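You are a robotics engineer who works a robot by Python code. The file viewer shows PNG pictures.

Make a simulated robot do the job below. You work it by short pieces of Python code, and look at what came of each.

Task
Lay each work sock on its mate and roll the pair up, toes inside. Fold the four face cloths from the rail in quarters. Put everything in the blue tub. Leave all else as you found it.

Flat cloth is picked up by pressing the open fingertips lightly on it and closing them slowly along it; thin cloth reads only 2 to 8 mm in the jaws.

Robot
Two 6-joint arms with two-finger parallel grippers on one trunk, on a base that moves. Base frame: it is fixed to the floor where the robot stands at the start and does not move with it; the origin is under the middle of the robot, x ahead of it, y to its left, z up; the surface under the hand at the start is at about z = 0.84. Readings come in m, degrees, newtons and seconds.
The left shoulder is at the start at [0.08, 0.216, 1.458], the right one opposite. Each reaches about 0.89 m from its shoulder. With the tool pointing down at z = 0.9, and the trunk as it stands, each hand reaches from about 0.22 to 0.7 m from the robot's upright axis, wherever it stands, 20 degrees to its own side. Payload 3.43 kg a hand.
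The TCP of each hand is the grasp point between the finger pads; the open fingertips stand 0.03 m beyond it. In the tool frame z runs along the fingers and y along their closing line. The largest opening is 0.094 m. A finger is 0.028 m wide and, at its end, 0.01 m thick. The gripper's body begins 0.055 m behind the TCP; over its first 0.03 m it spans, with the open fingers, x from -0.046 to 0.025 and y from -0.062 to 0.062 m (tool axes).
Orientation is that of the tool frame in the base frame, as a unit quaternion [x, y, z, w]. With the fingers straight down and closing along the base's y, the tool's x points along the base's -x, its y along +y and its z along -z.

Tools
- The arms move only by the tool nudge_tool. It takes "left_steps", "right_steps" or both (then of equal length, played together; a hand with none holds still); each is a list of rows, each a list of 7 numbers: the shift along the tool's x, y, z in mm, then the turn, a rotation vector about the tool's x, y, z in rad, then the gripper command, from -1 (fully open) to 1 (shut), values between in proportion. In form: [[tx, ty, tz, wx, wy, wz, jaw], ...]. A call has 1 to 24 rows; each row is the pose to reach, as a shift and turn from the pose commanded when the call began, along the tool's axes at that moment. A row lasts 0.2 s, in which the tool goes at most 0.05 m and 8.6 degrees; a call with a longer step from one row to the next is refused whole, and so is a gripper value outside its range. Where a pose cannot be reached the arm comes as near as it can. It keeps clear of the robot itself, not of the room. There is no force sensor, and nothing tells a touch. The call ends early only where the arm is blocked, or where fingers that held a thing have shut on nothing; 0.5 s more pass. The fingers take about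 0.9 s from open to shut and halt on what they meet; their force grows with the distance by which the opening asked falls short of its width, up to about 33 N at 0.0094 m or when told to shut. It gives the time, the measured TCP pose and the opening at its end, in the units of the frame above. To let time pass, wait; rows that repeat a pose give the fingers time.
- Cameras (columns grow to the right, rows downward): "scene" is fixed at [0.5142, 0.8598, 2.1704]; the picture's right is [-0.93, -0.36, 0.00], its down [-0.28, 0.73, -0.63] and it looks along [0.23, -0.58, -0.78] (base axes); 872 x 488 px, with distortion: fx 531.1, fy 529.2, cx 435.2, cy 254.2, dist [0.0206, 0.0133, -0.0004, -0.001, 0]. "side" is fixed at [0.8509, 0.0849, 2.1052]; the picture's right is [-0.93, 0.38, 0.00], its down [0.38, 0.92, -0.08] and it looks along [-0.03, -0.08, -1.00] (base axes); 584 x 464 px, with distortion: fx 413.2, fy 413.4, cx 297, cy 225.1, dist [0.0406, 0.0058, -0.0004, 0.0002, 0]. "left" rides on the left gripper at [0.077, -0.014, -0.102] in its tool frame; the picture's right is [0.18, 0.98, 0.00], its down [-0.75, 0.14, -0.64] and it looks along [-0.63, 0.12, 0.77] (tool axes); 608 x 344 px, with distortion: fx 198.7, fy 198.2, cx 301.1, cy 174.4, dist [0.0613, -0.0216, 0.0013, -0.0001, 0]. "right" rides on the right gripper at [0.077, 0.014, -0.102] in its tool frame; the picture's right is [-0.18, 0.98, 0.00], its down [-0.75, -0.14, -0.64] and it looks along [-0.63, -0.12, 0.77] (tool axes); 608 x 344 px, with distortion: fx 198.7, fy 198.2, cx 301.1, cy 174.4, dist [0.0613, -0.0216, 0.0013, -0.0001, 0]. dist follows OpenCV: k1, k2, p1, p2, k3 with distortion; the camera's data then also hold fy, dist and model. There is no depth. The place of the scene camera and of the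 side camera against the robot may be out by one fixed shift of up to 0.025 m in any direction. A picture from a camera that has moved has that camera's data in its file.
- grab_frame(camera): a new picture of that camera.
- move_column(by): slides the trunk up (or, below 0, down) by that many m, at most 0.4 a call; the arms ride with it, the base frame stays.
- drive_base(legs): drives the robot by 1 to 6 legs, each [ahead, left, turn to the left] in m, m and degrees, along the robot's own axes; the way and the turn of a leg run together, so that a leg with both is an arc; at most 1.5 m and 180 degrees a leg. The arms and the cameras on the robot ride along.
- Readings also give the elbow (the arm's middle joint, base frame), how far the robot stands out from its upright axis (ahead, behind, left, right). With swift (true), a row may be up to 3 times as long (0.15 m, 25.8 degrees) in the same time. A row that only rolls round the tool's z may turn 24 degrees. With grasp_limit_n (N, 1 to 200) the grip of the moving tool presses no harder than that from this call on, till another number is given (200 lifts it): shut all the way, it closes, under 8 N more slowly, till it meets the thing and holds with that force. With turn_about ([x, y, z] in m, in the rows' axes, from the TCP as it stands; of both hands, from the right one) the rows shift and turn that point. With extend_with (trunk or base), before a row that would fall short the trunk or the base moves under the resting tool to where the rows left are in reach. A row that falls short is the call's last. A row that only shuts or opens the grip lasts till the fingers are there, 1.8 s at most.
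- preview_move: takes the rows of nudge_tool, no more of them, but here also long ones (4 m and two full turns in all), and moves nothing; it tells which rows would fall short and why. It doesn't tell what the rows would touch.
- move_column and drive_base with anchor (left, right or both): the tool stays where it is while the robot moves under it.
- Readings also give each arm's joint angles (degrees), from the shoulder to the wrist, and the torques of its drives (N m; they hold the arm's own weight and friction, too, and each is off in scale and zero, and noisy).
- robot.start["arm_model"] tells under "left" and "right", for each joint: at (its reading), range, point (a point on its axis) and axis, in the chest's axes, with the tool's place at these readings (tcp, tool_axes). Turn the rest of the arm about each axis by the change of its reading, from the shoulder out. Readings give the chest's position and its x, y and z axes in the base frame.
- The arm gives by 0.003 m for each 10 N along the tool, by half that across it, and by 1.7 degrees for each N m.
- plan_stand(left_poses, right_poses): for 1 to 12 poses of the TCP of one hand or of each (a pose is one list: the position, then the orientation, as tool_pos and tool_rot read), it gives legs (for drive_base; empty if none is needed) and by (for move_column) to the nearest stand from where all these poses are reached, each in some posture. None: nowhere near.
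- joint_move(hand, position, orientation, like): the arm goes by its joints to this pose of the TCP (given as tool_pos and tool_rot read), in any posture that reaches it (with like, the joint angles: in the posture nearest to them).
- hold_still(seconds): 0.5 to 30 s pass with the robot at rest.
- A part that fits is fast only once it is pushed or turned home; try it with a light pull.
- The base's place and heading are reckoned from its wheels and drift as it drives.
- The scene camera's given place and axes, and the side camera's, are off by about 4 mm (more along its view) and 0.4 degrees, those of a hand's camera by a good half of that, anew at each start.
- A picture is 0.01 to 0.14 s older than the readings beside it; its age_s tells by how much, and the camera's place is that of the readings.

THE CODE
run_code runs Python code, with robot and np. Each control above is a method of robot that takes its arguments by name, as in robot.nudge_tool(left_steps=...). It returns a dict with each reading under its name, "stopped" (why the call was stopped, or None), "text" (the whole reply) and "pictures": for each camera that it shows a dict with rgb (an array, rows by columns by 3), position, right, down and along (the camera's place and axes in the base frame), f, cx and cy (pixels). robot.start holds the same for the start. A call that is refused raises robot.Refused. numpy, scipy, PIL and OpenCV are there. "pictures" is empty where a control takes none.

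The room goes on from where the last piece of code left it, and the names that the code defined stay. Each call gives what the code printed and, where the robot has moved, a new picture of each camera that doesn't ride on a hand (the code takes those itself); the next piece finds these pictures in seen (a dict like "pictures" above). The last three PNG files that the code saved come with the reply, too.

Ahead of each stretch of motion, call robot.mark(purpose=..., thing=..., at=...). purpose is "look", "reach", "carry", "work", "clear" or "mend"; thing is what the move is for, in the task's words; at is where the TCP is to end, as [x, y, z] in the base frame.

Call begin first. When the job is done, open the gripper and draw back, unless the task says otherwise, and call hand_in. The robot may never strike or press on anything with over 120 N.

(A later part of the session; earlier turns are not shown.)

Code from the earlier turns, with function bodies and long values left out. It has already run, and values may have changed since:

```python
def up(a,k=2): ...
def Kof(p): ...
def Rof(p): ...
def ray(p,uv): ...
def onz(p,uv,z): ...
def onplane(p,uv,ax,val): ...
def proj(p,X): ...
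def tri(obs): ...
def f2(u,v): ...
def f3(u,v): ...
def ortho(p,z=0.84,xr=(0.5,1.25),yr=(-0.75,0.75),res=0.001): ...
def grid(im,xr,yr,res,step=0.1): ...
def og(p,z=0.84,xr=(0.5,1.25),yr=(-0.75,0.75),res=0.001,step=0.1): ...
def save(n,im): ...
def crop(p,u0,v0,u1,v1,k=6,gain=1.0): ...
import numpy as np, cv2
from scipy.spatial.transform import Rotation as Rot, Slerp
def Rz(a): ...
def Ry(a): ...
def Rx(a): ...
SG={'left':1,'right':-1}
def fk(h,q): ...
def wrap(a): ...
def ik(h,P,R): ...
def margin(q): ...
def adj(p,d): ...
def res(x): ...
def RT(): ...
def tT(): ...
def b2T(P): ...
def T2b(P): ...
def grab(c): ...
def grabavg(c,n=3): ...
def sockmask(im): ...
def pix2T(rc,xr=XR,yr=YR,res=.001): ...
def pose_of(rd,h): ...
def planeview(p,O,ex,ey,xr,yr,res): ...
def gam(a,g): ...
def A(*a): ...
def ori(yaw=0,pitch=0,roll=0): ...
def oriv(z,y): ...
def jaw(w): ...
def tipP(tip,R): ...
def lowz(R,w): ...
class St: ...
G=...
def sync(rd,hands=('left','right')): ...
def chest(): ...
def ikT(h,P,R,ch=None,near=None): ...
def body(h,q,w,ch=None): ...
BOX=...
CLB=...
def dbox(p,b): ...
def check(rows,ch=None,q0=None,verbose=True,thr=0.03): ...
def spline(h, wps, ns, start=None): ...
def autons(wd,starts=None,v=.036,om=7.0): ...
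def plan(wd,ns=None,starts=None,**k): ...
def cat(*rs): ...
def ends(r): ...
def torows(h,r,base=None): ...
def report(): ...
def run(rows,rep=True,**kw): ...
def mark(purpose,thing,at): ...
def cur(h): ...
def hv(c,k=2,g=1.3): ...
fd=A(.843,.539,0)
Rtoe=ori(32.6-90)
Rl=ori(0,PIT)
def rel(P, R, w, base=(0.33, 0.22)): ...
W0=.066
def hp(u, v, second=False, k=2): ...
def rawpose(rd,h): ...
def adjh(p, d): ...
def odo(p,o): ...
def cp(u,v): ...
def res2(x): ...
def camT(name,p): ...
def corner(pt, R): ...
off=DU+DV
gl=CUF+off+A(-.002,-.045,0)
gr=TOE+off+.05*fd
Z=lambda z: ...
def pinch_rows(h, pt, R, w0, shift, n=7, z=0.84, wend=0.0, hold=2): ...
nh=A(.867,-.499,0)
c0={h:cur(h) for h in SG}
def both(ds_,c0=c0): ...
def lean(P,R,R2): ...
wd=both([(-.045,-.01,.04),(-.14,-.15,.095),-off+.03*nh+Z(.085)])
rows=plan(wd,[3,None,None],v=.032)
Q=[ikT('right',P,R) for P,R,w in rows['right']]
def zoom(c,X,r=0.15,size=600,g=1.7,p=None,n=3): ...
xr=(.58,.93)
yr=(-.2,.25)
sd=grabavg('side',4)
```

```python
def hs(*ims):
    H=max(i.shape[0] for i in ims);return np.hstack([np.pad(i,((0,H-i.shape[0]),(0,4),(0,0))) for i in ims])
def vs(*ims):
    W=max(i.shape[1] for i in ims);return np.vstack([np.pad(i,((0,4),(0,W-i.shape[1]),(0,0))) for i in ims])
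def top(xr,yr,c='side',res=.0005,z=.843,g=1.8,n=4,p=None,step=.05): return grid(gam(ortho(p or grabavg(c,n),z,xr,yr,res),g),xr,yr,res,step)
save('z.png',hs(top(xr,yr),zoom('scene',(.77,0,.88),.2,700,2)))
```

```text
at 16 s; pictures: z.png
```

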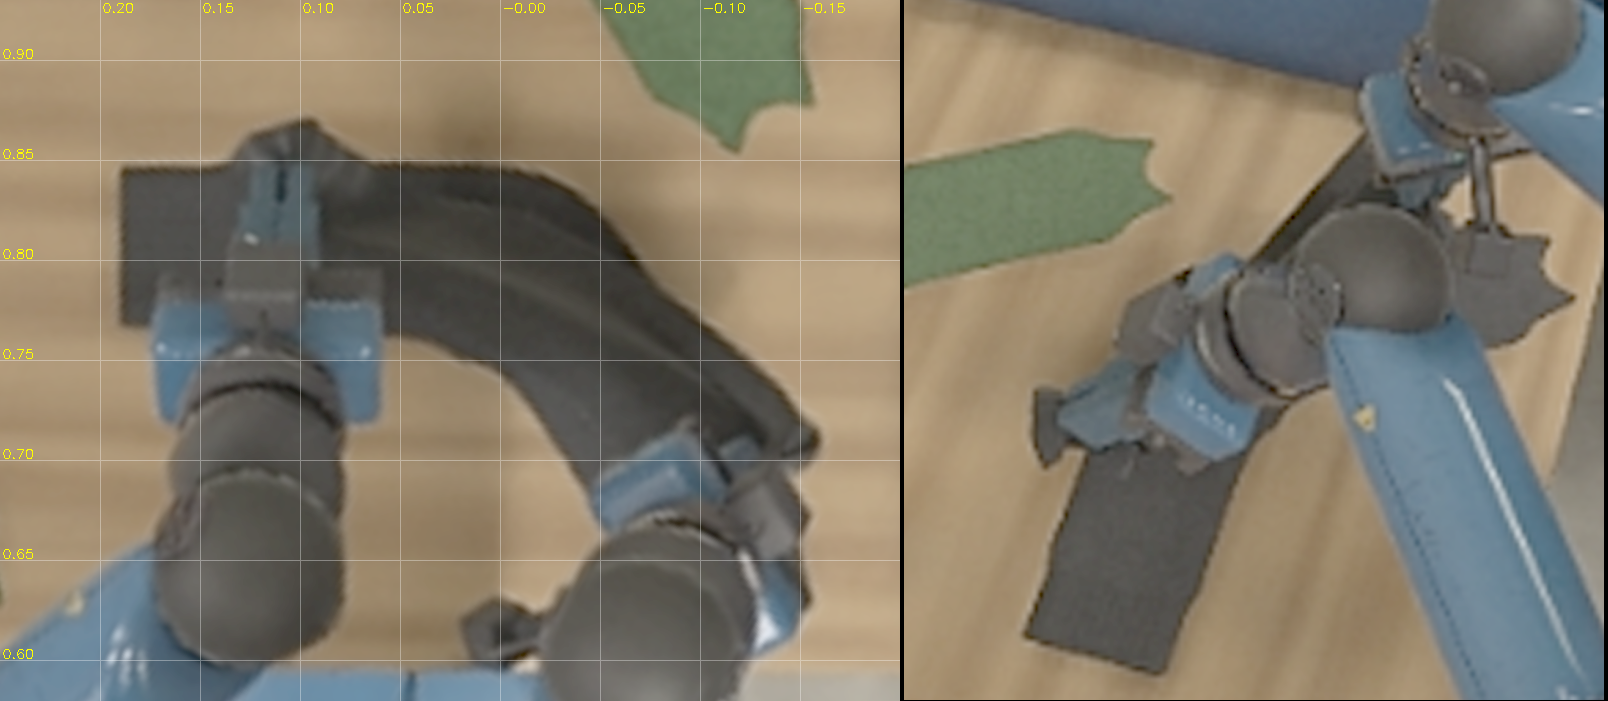

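```python
wd=both([-off+.036*nh+Z(.055),-off+.012*nh+Z(.022),-off+Z(.004)])
P,R,w=wd['right'][0];R2=ori(32.6-90,12);wd['right'][0]=(lean(P,R,R2),R2,w)
P,R,w=wd['right'][1];R2=ori(32.6-90,5);wd['right'][1]=(lean(P,R,R2),R2,w)
r1=plan(wd,[2,3,3])
def open_rows(pt,R,w1,shift,n=7,z=.844,hold=1):
    out=[]
    for i in range(1,n+hold+1):
        w=min(.006+(w1-.006)*i/n,w1);f=np.clip((i-1)/n,0,1);p=np.array(pt,float)+f*np.array(shift);p[2]=z
        out.append((corner(p,R),R,w))
    return out
r2={'left':open_rows(gl-off+A(0,-.028,0),Rl,W0,A(0,.028,0)),'right':open_rows(gr-off+.028*fd,Rtoe,W0,-.028*fd)}
rows=cat(r1,r2);check(rows)
mark('carry','black work sock onto its mate',r1['right'][-1][0])
run(rows)
save('h.png',np.vstack([hv('left'),hv('right')]))
save('z.png',hs(top(xr,yr),zoom('scene',(.77,0,.88),.2,700,2)))
```

```text
rows 16 | close: [(('left', 'table', 'tip'), 0.004, 'tip', 8), (('right', 'table', 'tip'), 0.004, 'tip', 15)]
  left min margin 33 at row 0 [-49.0, 14.0, 0.0, 94.0, -28.0, -82.0, 47.0] end [-48.0, 4.0, 0.0, 95.0, -29.0, -74.0, 50.0] max dq 2
  right min margin 7 at row 7 [19.0, -10.0, 0.0, 118.0, 0.0, -108.0, 38.0] end [24.0, -13.0, 0.0, 120.0, 0.0, -108.0, 33.0] max dq 3
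left tip [0.8147 0.1447 0.8531] err mm [-0.3 -0.2  0.5] deg 0.3 open 0.066 q [-48.1, 4.3, 0.0, 95.4, -28.3, -74.2, 50.0] tq [0.76, 10.34, 0.75, 6.56, -0.68, 0.07, 0.0]
right tip [ 0.658  -0.1092  0.8442] err mm [-0.7  0.3  0.2] deg 0.3 open 0.0665 q [24.2, -13.2, 0.0, 120.8, 0.3, -107.4, 33.1] tq [-0.43, 5.1, 0.64, 7.04, -0.39, -0.27, 0.12]
t 20.0 chest [0.334 0.217 1.38 ] stopped None
at 20 s; pictures: scene, side, h.png, z.png
```

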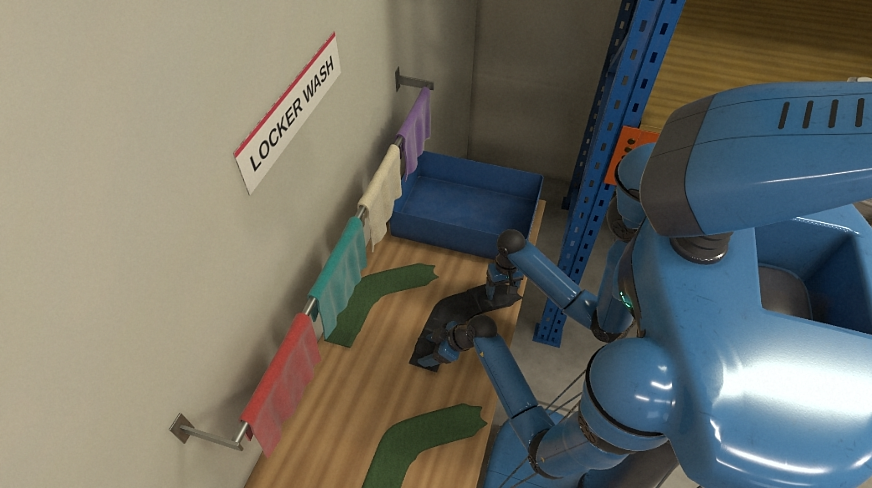

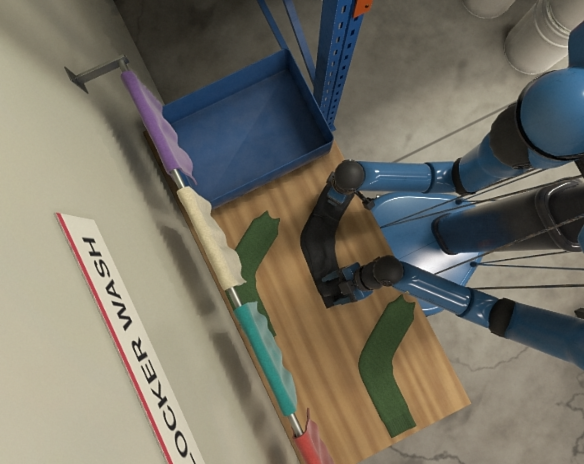

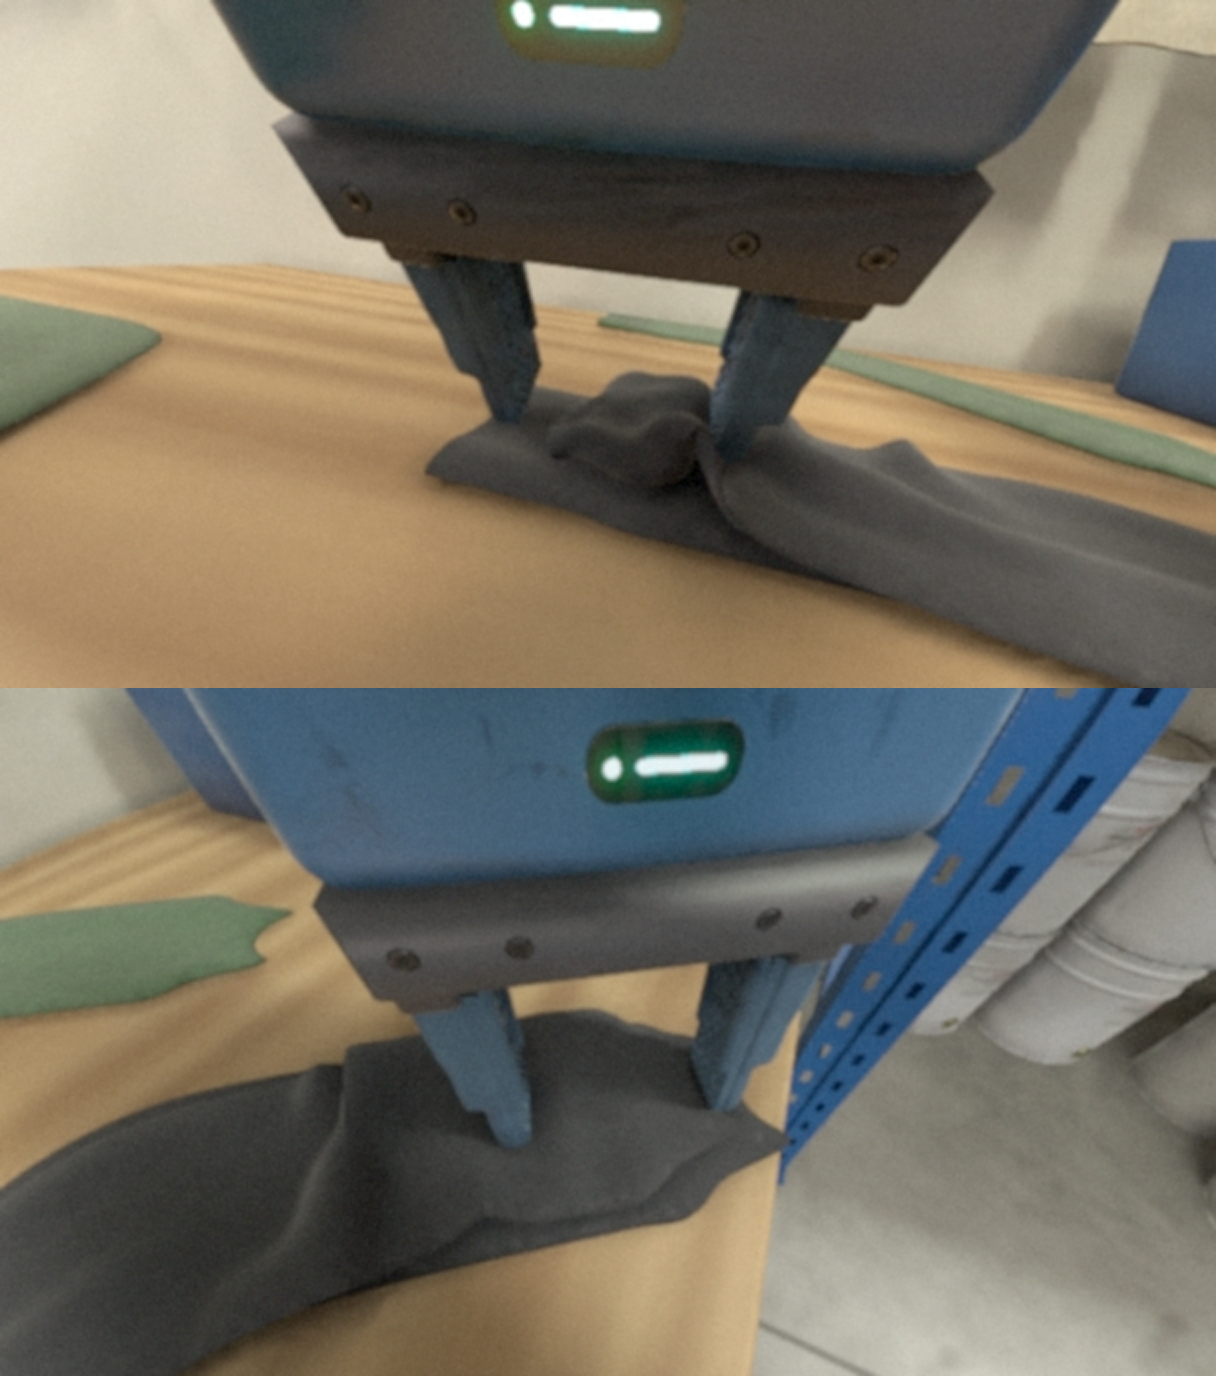

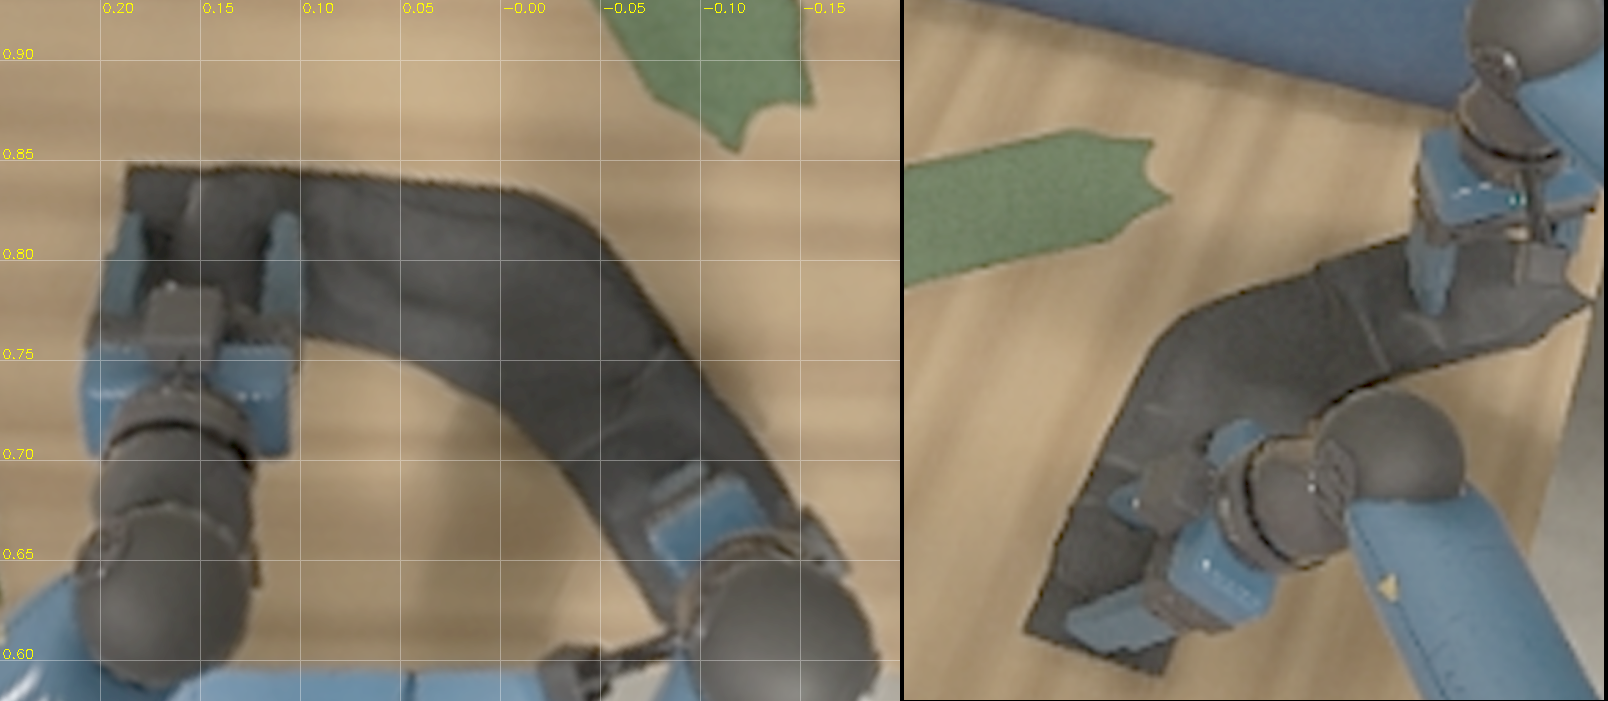

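```python
def hz(c,u0=200,v0=110,u1=440,v1=290,k=5,g=1.9,n=5):
    a=grabavg(c,n)['rgb'][::-1,::-1][v0:v1,u0:u1].copy();return up(gam(a,g),k)
save('z.png',hz('left',200,160,420,290,6,2.2))
```

```text
at 20 s; pictures: z.png
```

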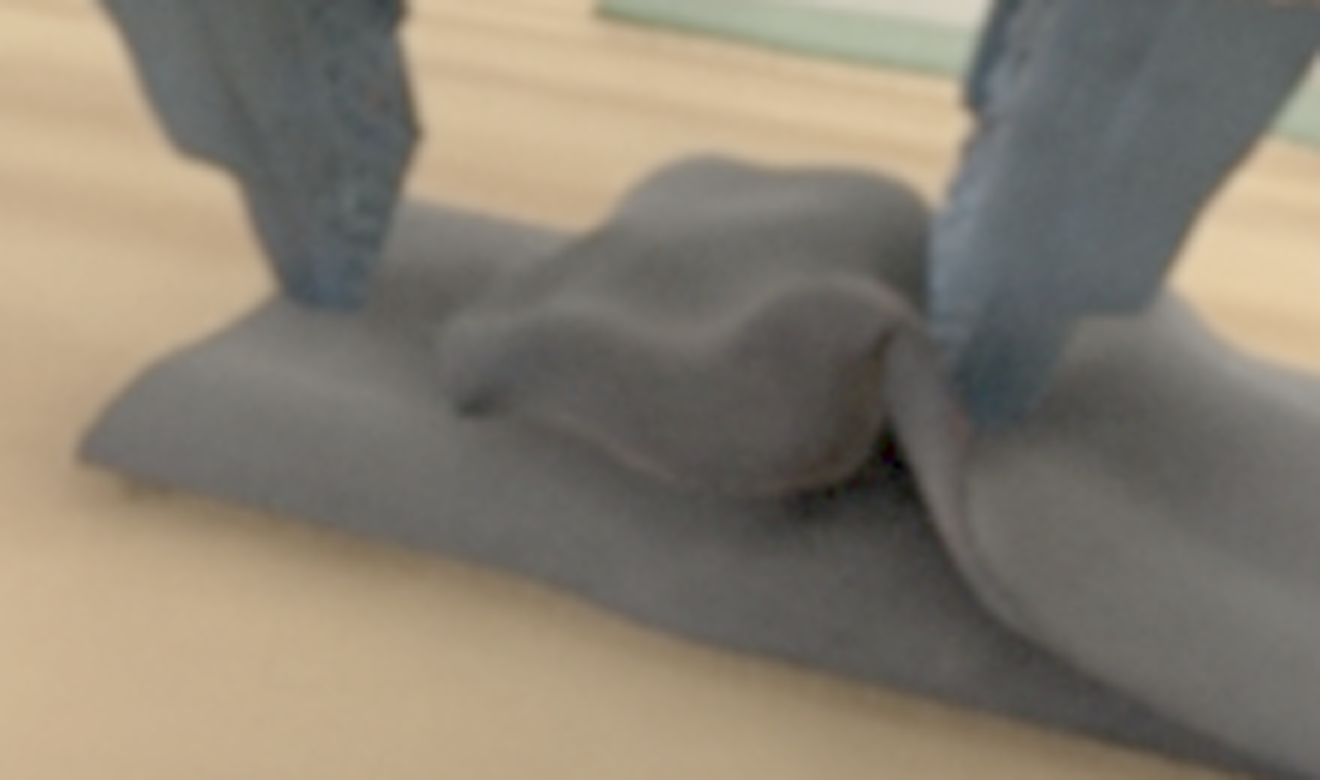

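```python
save('z.png',hs(top((.56,.78),(-.22,.0),'right',.0003,.844,2.0,step=.02),top((.56,.78),(-.22,.0),'scene',.0003,.844,2.0,step=.02)))
def fkT(h,q,ch=None):
    C,Rc=ch or chest();f=fk(h,q);return C+Rc@f['P'],Rc@f['R']
C,Rc=chest();chH=(C+Z(.125),Rc)
for q2,el in [(5,0),(10,0),(15,0),(10,-5),(15,-5),(20,-5),(20,0),(-5,0)]:
    q=A(-53,q2,0,90+el-q2,160,0,168);P,R=fkT('left',q,chH);tip=P+.03*R[:,2];ctr=tip-.02*R[:,2]
    out=[]
    for ln in(0,10,20):
        Rr_=Ry(-ln)@ori(-53);qr=ikT('right',tipP(ctr+Z(.021),Rr_),Rr_,chH);out.append(qr.round(0).tolist())
    print(q2,el,ctr.round(3),R[:,1].round(2),R[:,0].round(2),out)
```

```text
5 0 [ 0.775 -0.05   1.11 ] [0.68 0.51 0.53] [ 0.42  0.32 -0.85] [[8.0, 13.0, 0.0, 123.0, 0.0, -137.0, 45.0], [9.0, 8.0, 0.0, 130.0, 2.0, -128.0, 45.0], [10.0, 1.0, 0.0, 136.0, 4.0, -118.0, 45.0]]
10 0 [ 0.793 -0.074  1.118] [0.68 0.51 0.53] [ 0.42  0.32 -0.85] [[11.0, 17.0, 0.0, 119.0, 0.0, -136.0, 42.0], [12.0, 12.0, 0.0, 127.0, 3.0, -129.0, 42.0], [14.0, 5.0, 0.0, 133.0, 5.0, -119.0, 42.0]]
15 0 [ 0.811 -0.098  1.128] [0.68 0.51 0.53] [ 0.42  0.32 -0.85] [[14.0, 21.0, 0.0, 115.0, 0.0, -136.0, 39.0], [15.0, 16.0, 0.0, 123.0, 3.0, -129.0, 40.0], [17.0, 10.0, 0.0, 129.0, 7.0, -120.0, 40.0]]
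10 -5 [ 0.79  -0.07   1.071] [0.71 0.47 0.53] [ 0.38  0.38 -0.84] [[10.0, 12.0, 0.0, 116.0, 0.0, -129.0, 42.0], [12.0, 6.0, 0.0, 124.0, 2.0, -120.0, 42.0], [13.0, -0.0, 0.0, 129.0, 5.0, -109.0, 42.0]]
15 -5 [ 0.808 -0.094  1.081] [0.71 0.47 0.53] [ 0.38  0.38 -0.84] [[13.0, 16.0, 0.0, 113.0, 0.0, -129.0, 39.0], [15.0, 10.0, 0.0, 120.0, 3.0, -121.0, 40.0], [17.0, 4.0, 0.0, 126.0, 6.0, -111.0, 39.0]]
20 -5 [ 0.826 -0.118  1.094] [0.71 0.47 0.53] [ 0.38  0.38 -0.84] [[16.0, 20.0, 0.0, 109.0, 0.0, -129.0, 37.0], [17.0, 15.0, 0.0, 117.0, 4.0, -122.0, 37.0], [19.0, 9.0, 0.0, 123.0, 7.0, -113.0, 37.0]]
20 0 [ 0.829 -0.122  1.14 ] [0.68 0.51 0.53] [ 0.42  0.32 -0.85] [[16.0, 25.0, 0.0, 111.0, 0.0, -136.0, 37.0], [18.0, 20.0, 0.0, 119.0, 4.0, -129.0, 38.0], [20.0, 14.0, 0.0, 126.0, 8.0, -121.0, 38.0]]
-5 0 [0.737 0.001 1.104] [0.68 0.51 0.53] [ 0.42  0.32 -0.85] [[-0.0, 7.0, 0.0, 130.0, 0.0, -138.0, 53.0], [-0.0, 1.0, 0.0, 137.0, -0.0, -128.0, 53.0], [-0.0, -6.0, 0.0, 143.0, -0.0, -116.0, 53.0]]
at 20 s; pictures: z.png
```

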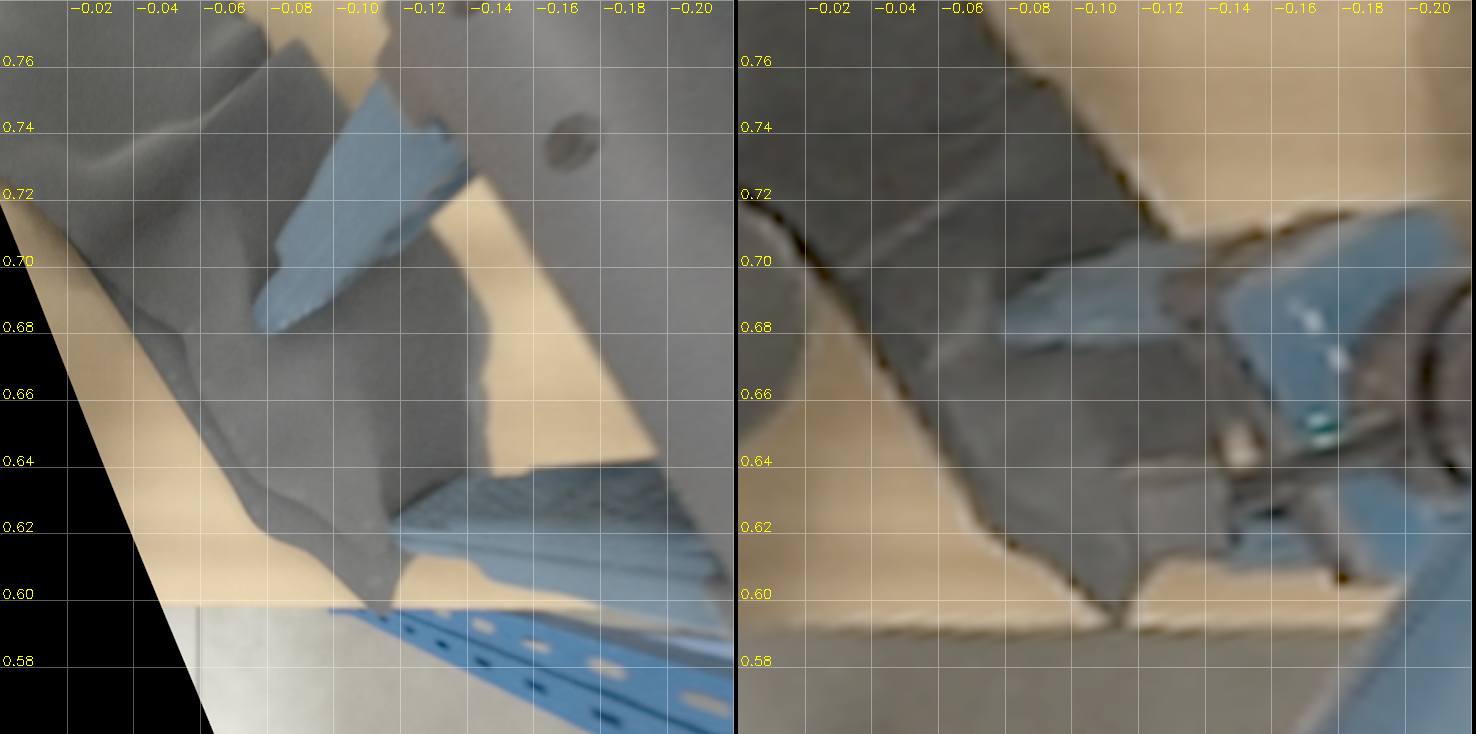

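```python
gp=A(.669,-.101,0);W1=.056
Pl,Rl_,_=cur('left');Pr=cur('right')[0]
r1=plan({'right':[(Pr+Z(.006),Rtoe,W0),(corner(gp+Z(.851),Rtoe),Rtoe,W1),(corner(gp+Z(.842),Rtoe),Rtoe,W1)],
         'left':[(Pl+Z(.008),Rl,W0),(Pl+A(-.005,.008,.03),Rl,W0),(Pl+A(-.02,.02,.055),Rl,W0)]},[1,2,2])
r2={'right':pinch_rows('right',gp,Rtoe,W1,.02*fd,n=7,z=.842)}
r2['left']=spline('left',[(Pl+A(-.10,.09,.10),ori(-25,60),.06)],[9],start=r1['left'][-1])
rows=cat(r1,r2);check(rows)
mark('reach','toes of the black pair',r2['right'][-1][0])
run(rows)
save('h.png',vs(hz('right',200,150,420,290,5,2.2),hv('left')))
save('z.png',hs(top(xr,yr),zoom('scene',(.77,0,.88),.2,700,2)))
```

```text
rows 14 | close: [(('left', 'table', 'tip'), 0.012, 'tip', 0), (('right', 'table', 'tip'), 0.002, 'tip', 4)]
  right min margin 6 at row 2 [21.0, -12.0, 0.0, 121.0, 0.0, -109.0, 36.0] end [18.0, -10.0, 0.0, 118.0, 0.0, -108.0, 39.0] max dq 1
  left min margin 15 at row 13 [-45.0, -30.0, 0.0, 132.0, -24.0, -47.0, 28.0] end [-45.0, -30.0, 0.0, 132.0, -24.0, -47.0, 28.0] max dq 5
left tip [0.719  0.2234 0.9615] err mm [-1.1 -0.7  0.2] deg 0.2 open 0.0598 q [-45.6, -29.5, 0.0, 132.1, -25.0, -47.2, 28.4] tq [0.27, 1.36, 0.83, 6.75, -0.46, 0.67, 0.13]
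right tip [ 0.6845 -0.0908  0.8439] err mm [-1.2 -0.5  1.9] deg 0.4 open 0.0067 q [18.1, -10.1, 0.0, 117.9, -0.4, -108.0, 39.2] tq [-0.42, 5.74, 0.41, 5.87, 0.48, 0.24, 0.04]
t 23.5 chest [0.334 0.217 1.38 ] stopped None
at 24 s; pictures: scene, side, h.png, z.png
```

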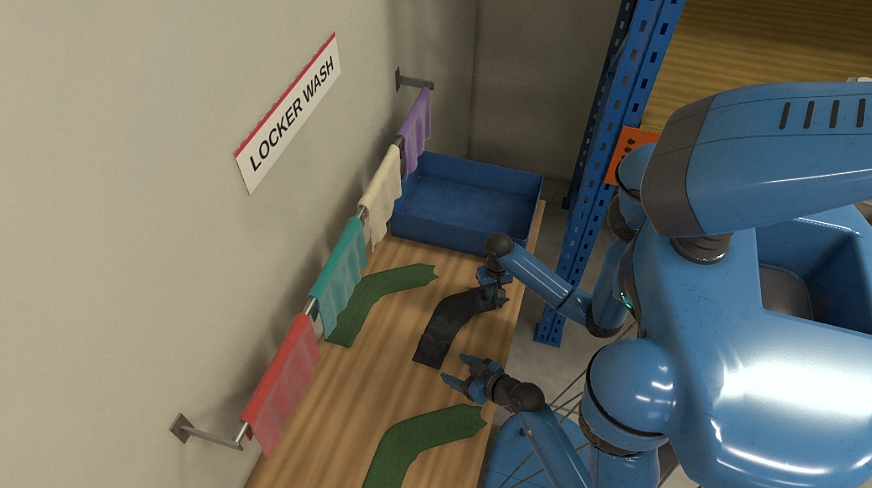

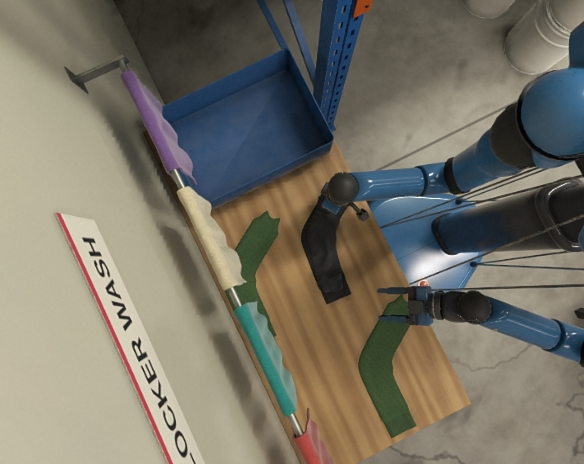

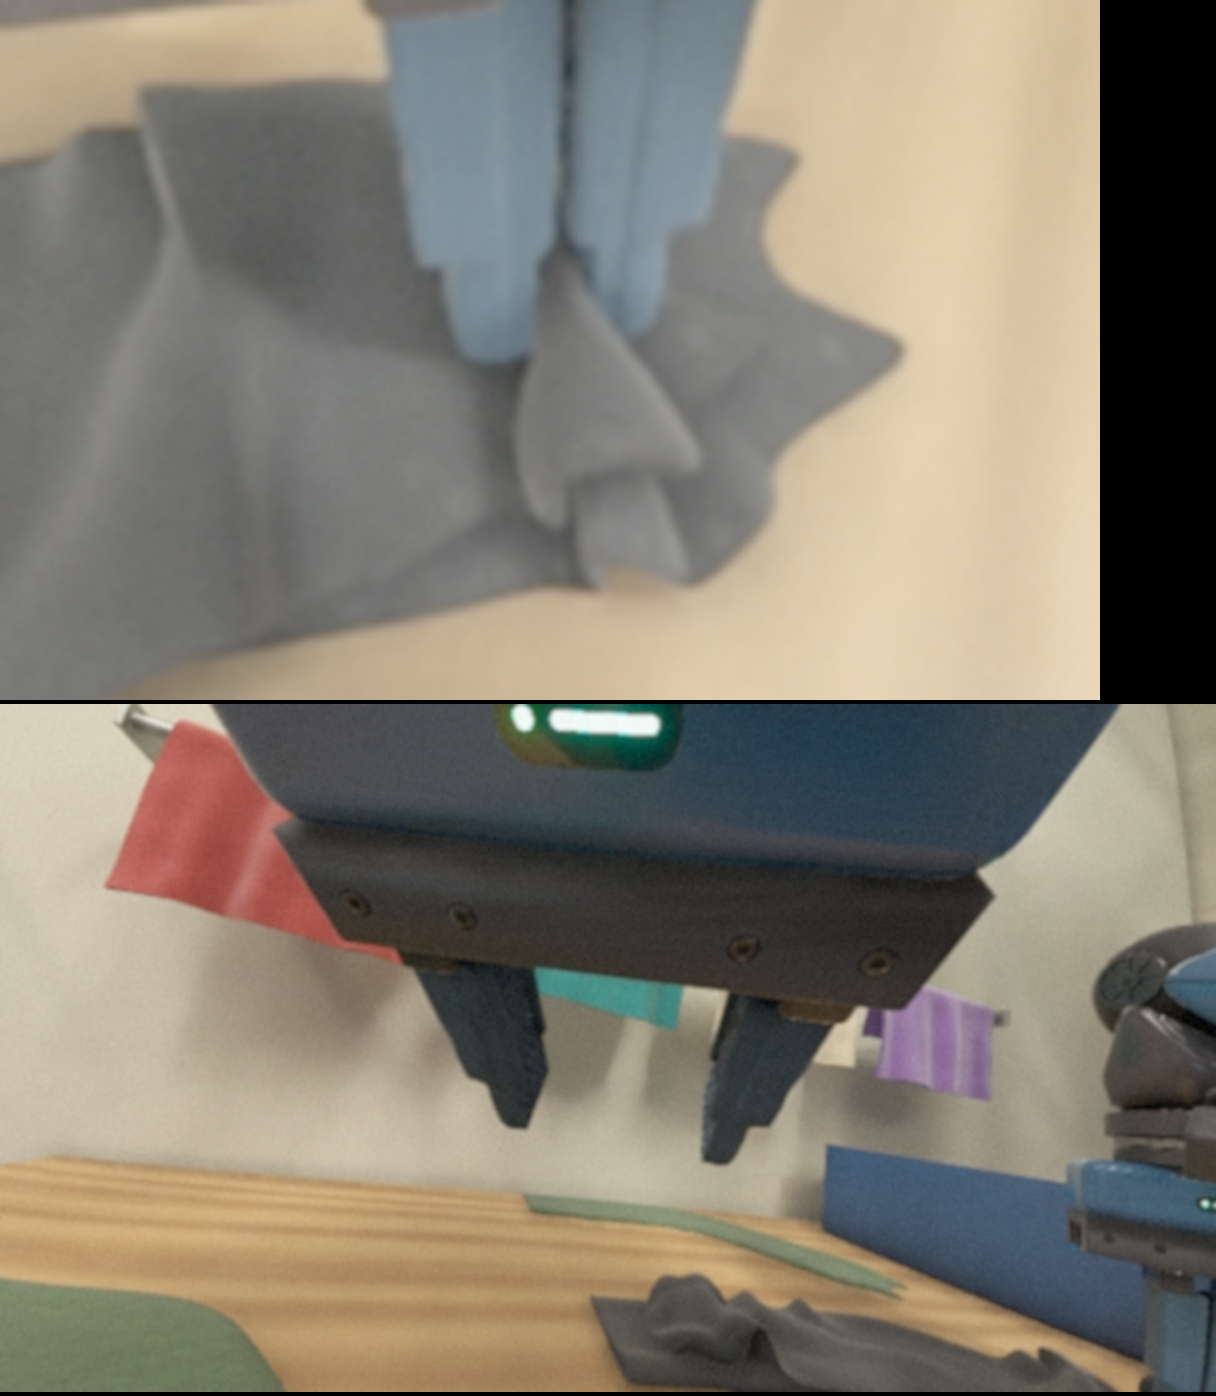

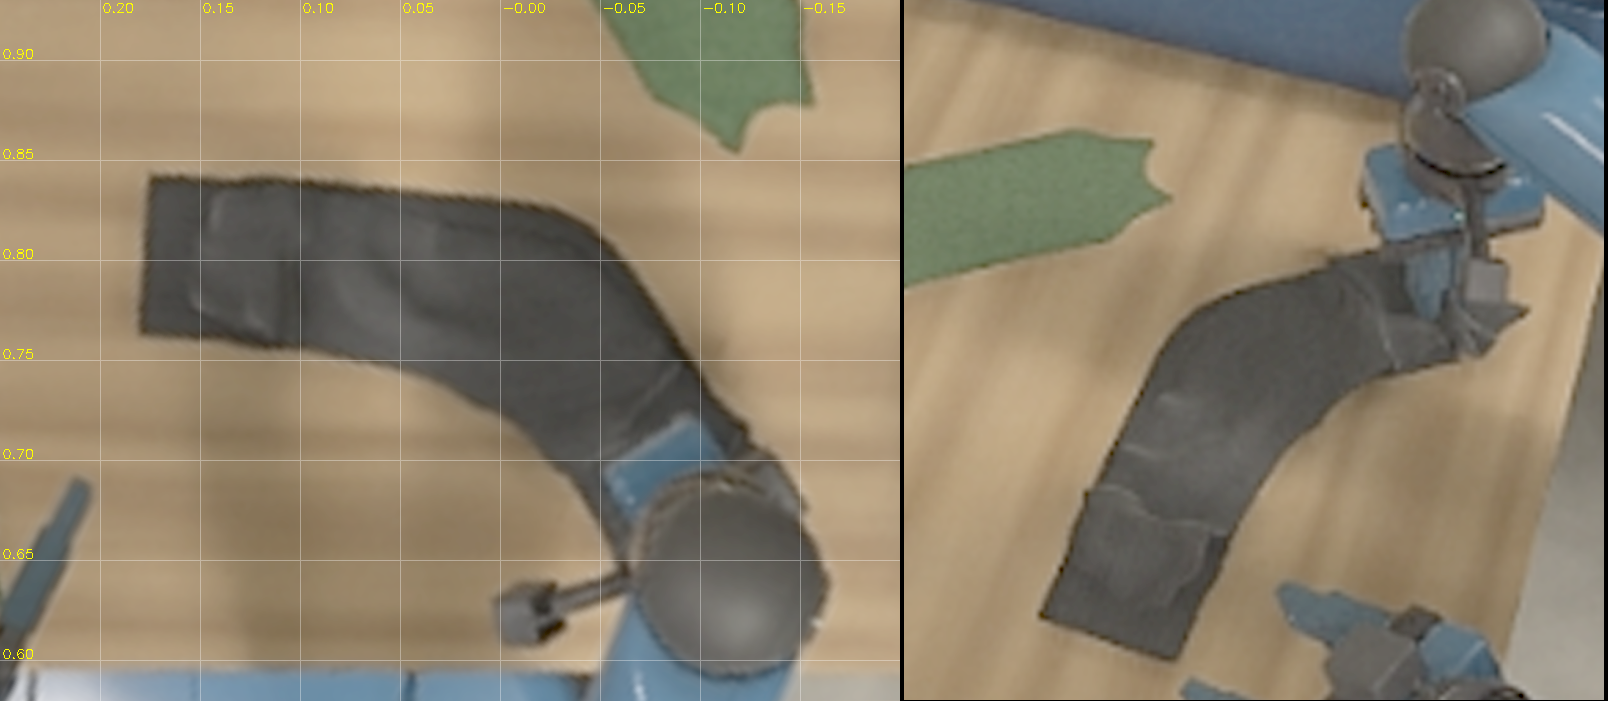

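```python
C,Rc=chest();chH=(C+Z(.12),Rc)
qg=A(-53,10,0,75,160,0,168);qp=A(-53,-7,0,92,160,0,168)
Pg,Rg=fkT('left',qg,chH);ctr=Pg+.01*Rg[:,2]
Rh=oriv(Rg[:,0],Rg[:,1]);tipH=ctr-.018*Rg[:,0]
print(tipH,Rh)
Pr,Rr0,_=cur('right');t0=Pr+.03*Rr0[:,2];t1=tipH-Z(.12)
Rm=Slerp([0,1],Rot.from_matrix([Rr0,Rh]))(.45).as_matrix()
rows=plan({'right':[(tipP(t0+(t1-t0)*A(.35,.35,.45),Rm),Rm,0.),(tipP(t1,Rh),Rh,0.)]},v=.025,om=5)
check(rows)
q0=np.array(G.rd['left_joint angles'])
jr=[(*fkT('left',q0+(qp-q0)*t,chH),.06) for t in np.linspace(0,1,30)]
for P,R,w in jr[::4]:print(P.round(3))
qe=check(rows,verbose=False)
ok=min(margin(ikT('right',P,R)) for P,R,w in rows['right'])>0
if ok:
    mark('work','black pair: lift the toes to roll it',tipP(tipH,Rh))
    run(rows,False)
    rd=robot.move_column(by=.12);sync(rd);report()
    save('h.png',vs(hv('right'),hv('left')))
    save('z.png',hs(zoom('side',(.77,0,.98),.2,700,2),zoom('scene',(.77,0,.98),.2,700,2)))
```

```text
[ 0.7829 -0.0769  1.0816] [[-0.5966  0.7067  0.3804]
 [ 0.7978  0.4708  0.3765]
 [ 0.087   0.5281 -0.8447]]
rows 7 | close: [(('right', 'table', 'tip'), 0.02, 'tip', 0)]
  right min margin 4 at row 4 [29.0, -4.0, 0.0, 124.0, 24.0, -111.0, 37.0] end [30.0, 0.0, 0.0, 123.0, 33.0, -110.0, 40.0] max dq 5
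[0.695 0.234 1.097]
[0.665 0.163 1.075]
[0.64  0.107 1.079]
[0.632 0.07  1.098]
[0.643 0.049 1.115]
[0.668 0.039 1.118]
[0.697 0.034 1.1  ]
[0.717 0.026 1.064]
left tip [0.7201 0.2234 1.0809] err mm [0. 0. 0.] deg 0.0 open 0.0598 q [-45.5, -29.4, 0.0, 132.0, -24.9, -47.2, 28.3] tq [0.34, 0.46, 0.41, 7.58, -0.36, 0.63, 0.0]
right tip [ 0.7823 -0.0775  1.0813] err mm [0. 0. 0.] deg 0.0 open 0.0066 q [30.6, 0.3, 0.0, 122.9, 33.5, -110.4, 39.5] tq [0.01, 9.8, 0.68, 7.59, 0.84, 0.49, 0.05]
t 27.8 chest [0.335 0.217 1.5  ] stopped None
at 28 s; pictures: scene, side, h.png, z.png
```

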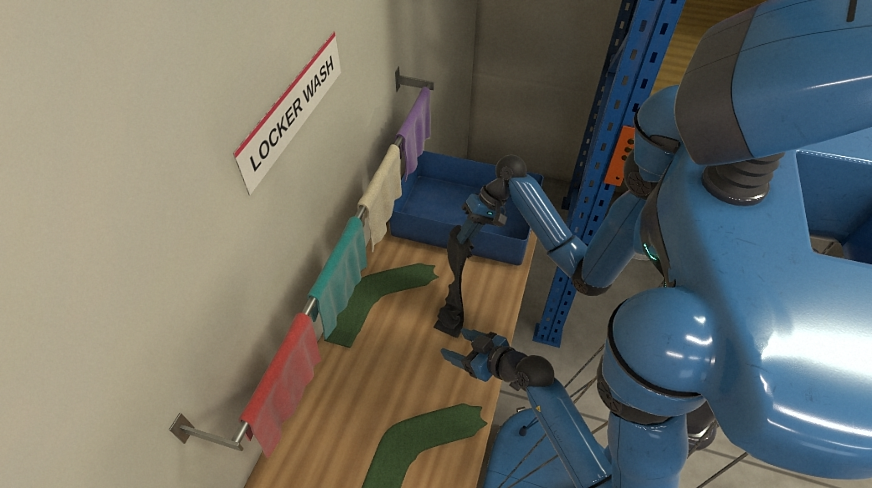

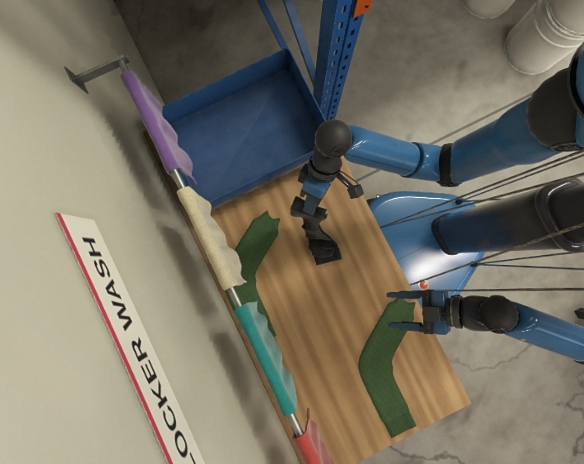

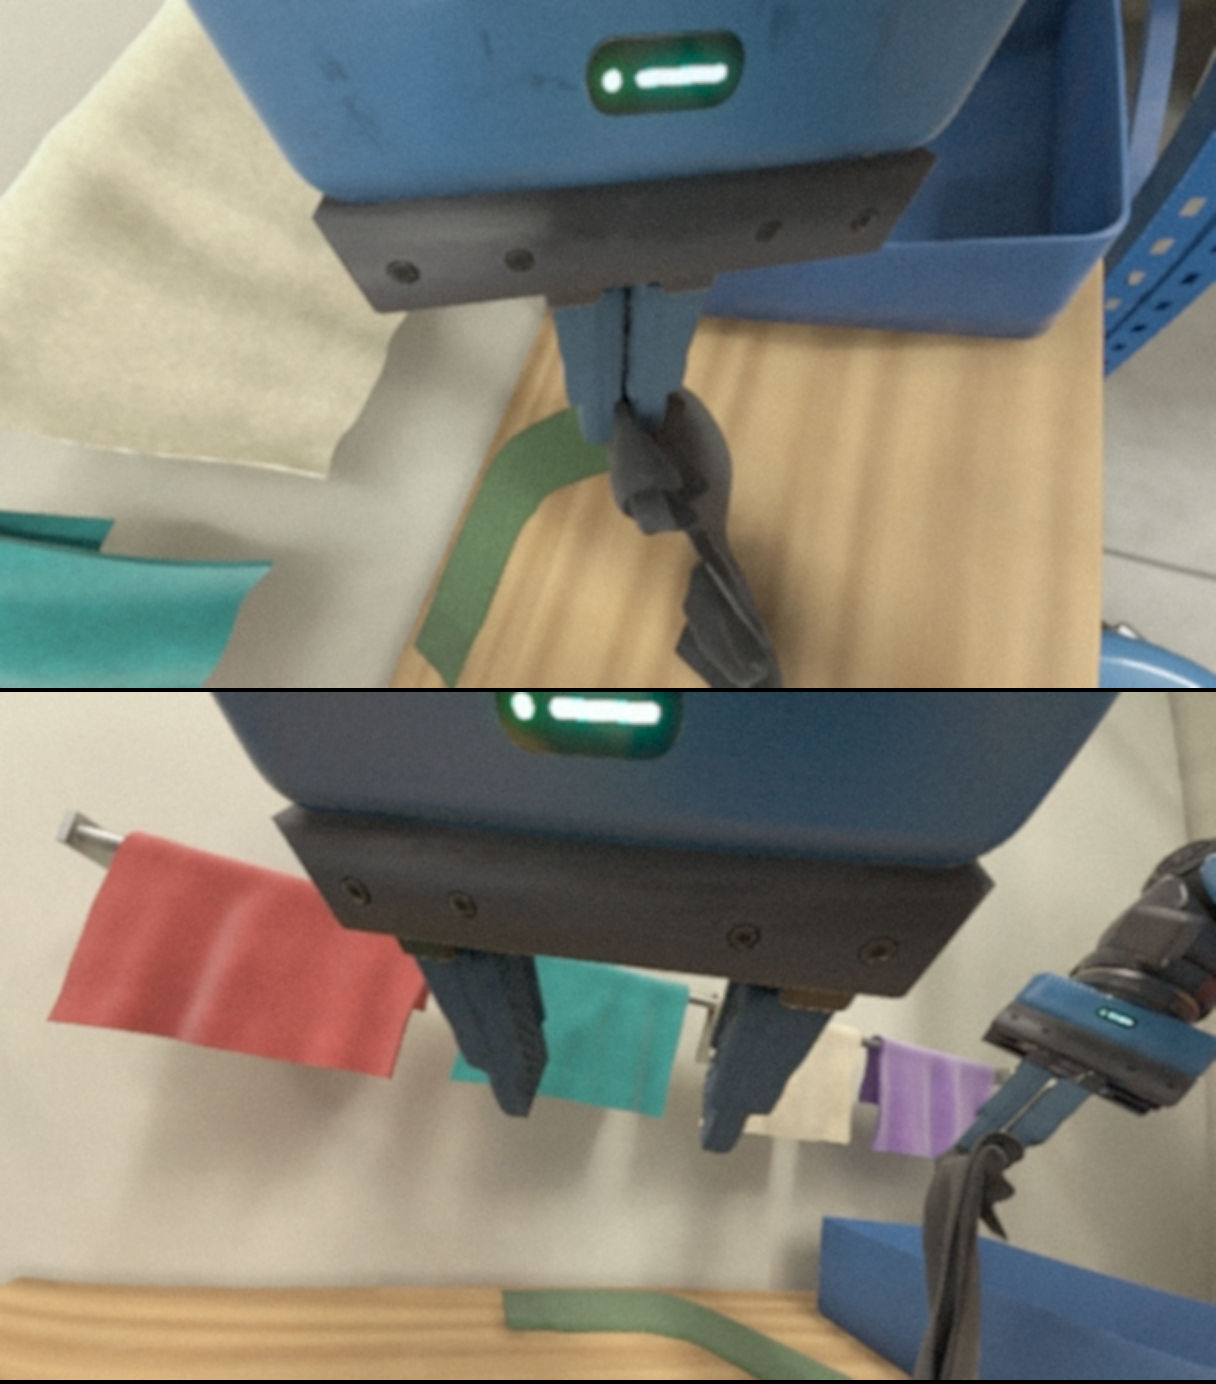

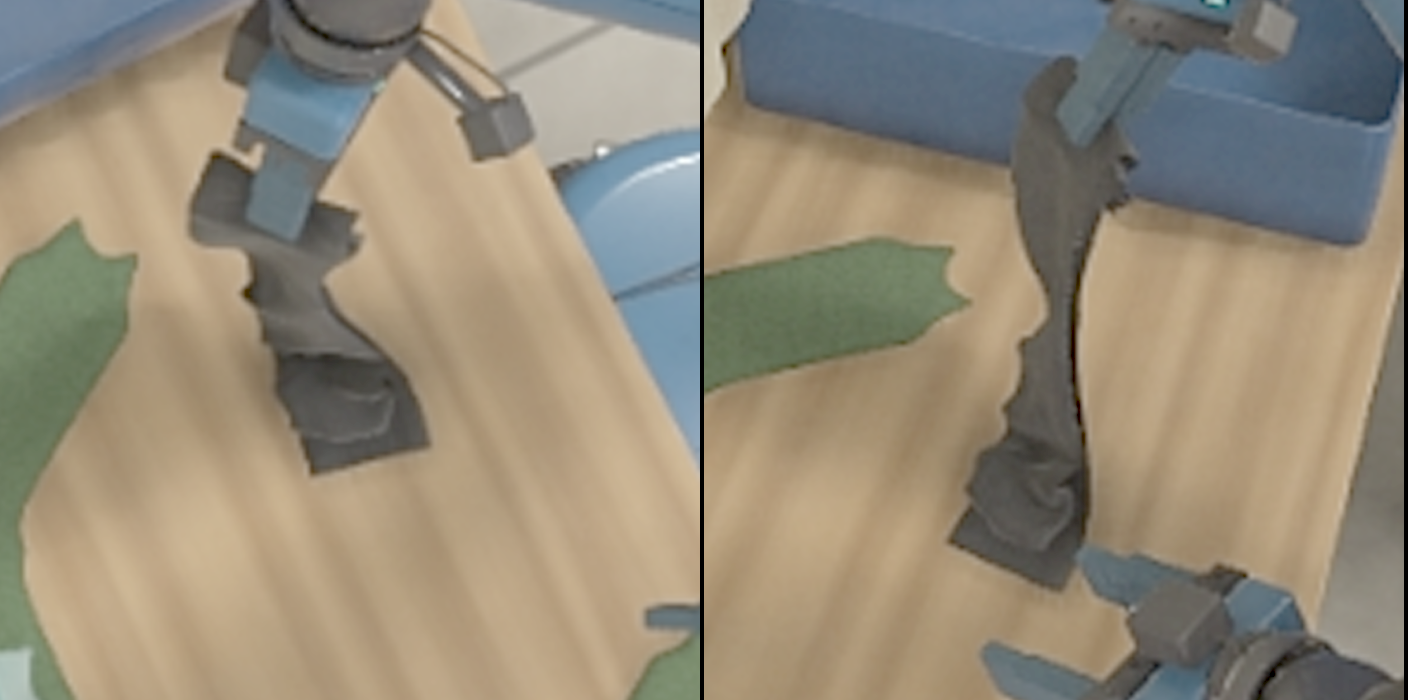

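```python
def jrows(h,qa,qb,n,w): return [(*fkT(h,qa+(qb-qa)*t),w) for t in np.linspace(0,1,n+1)[1:]]
def jcheck(h,qa,qb,n=30,thr=.04):
    o='right' if h=='left' else 'left';bo=body(o,np.array(G.rd[o+'_joint angles']),G.w[o]);best={}
    for i,t in enumerate(np.linspace(0,1,n)):
        for p,r,nm in body(h,qa+(qb-qa)*t,G.w[h]):
            for k,bx in {**BOX,**CLB}.items():
                d=dbox(p,bx)-r
                if d<best.get(k,(9,))[0]:best[k]=(round(d,3),nm,i)
            for p2,r2_,n2 in bo:
                d=np.linalg.norm(p-p2)-r-r2_
                if d<best.get('arm',(9,))[0]:best['arm']=(round(d,3),nm+'/'+n2,i)
    print('joint path',{k:v for k,v in best.items() if v[0]<thr or k=='arm'})
def jmove(h,q,P=None,R=None):
    if P is None:P,R=fkT(h,q)
    rd=robot.joint_move(hand=h,position=[float(x) for x in T2b(P)],orientation=[float(x) for x in Rot.from_matrix(RT().T@R).as_quat()],like=[float(x) for x in q])
    sync(rd,[h]);G.log.append(rd['text']);report();return rd
q0=np.array(G.rd['left_joint angles']);jcheck('left',q0,qp)
mark('reach','toes of the black pair',fkT('left',qg)[0])
jmove('left',qp)
save('h.png',vs(hv('left'),hv('right')))
save('z.png',hs(zoom('side',(.77,0,1.05),.16,700,2),zoom('scene',(.77,0,1.05),.16,700,2)))
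```

```text
joint path {'arm': (np.float64(0.067), 'tip/cam', 21)}
left tip [ 0.7388 -0.0007  1.0504] err mm [0. 0. 0.] deg 0.0 open 0.0598 q [-52.9, -6.9, 0.0, 91.8, 158.3, -0.3, 169.6] tq [0.28, 8.27, 0.61, 7.07, -0.07, -1.33, 0.17]
right tip [ 0.782  -0.0775  1.0814] err mm [-0.3  0.   0.1] deg 0.0 open 0.0066 q [30.6, 0.2, 0.0, 122.9, 33.5, -110.4, 39.5] tq [-0.41, 10.72, 0.59, 7.27, 0.87, 0.4, 0.07]
t 33.3 chest [0.335 0.216 1.5  ] stopped None
at 33 s; pictures: scene, side, h.png, z.png
```

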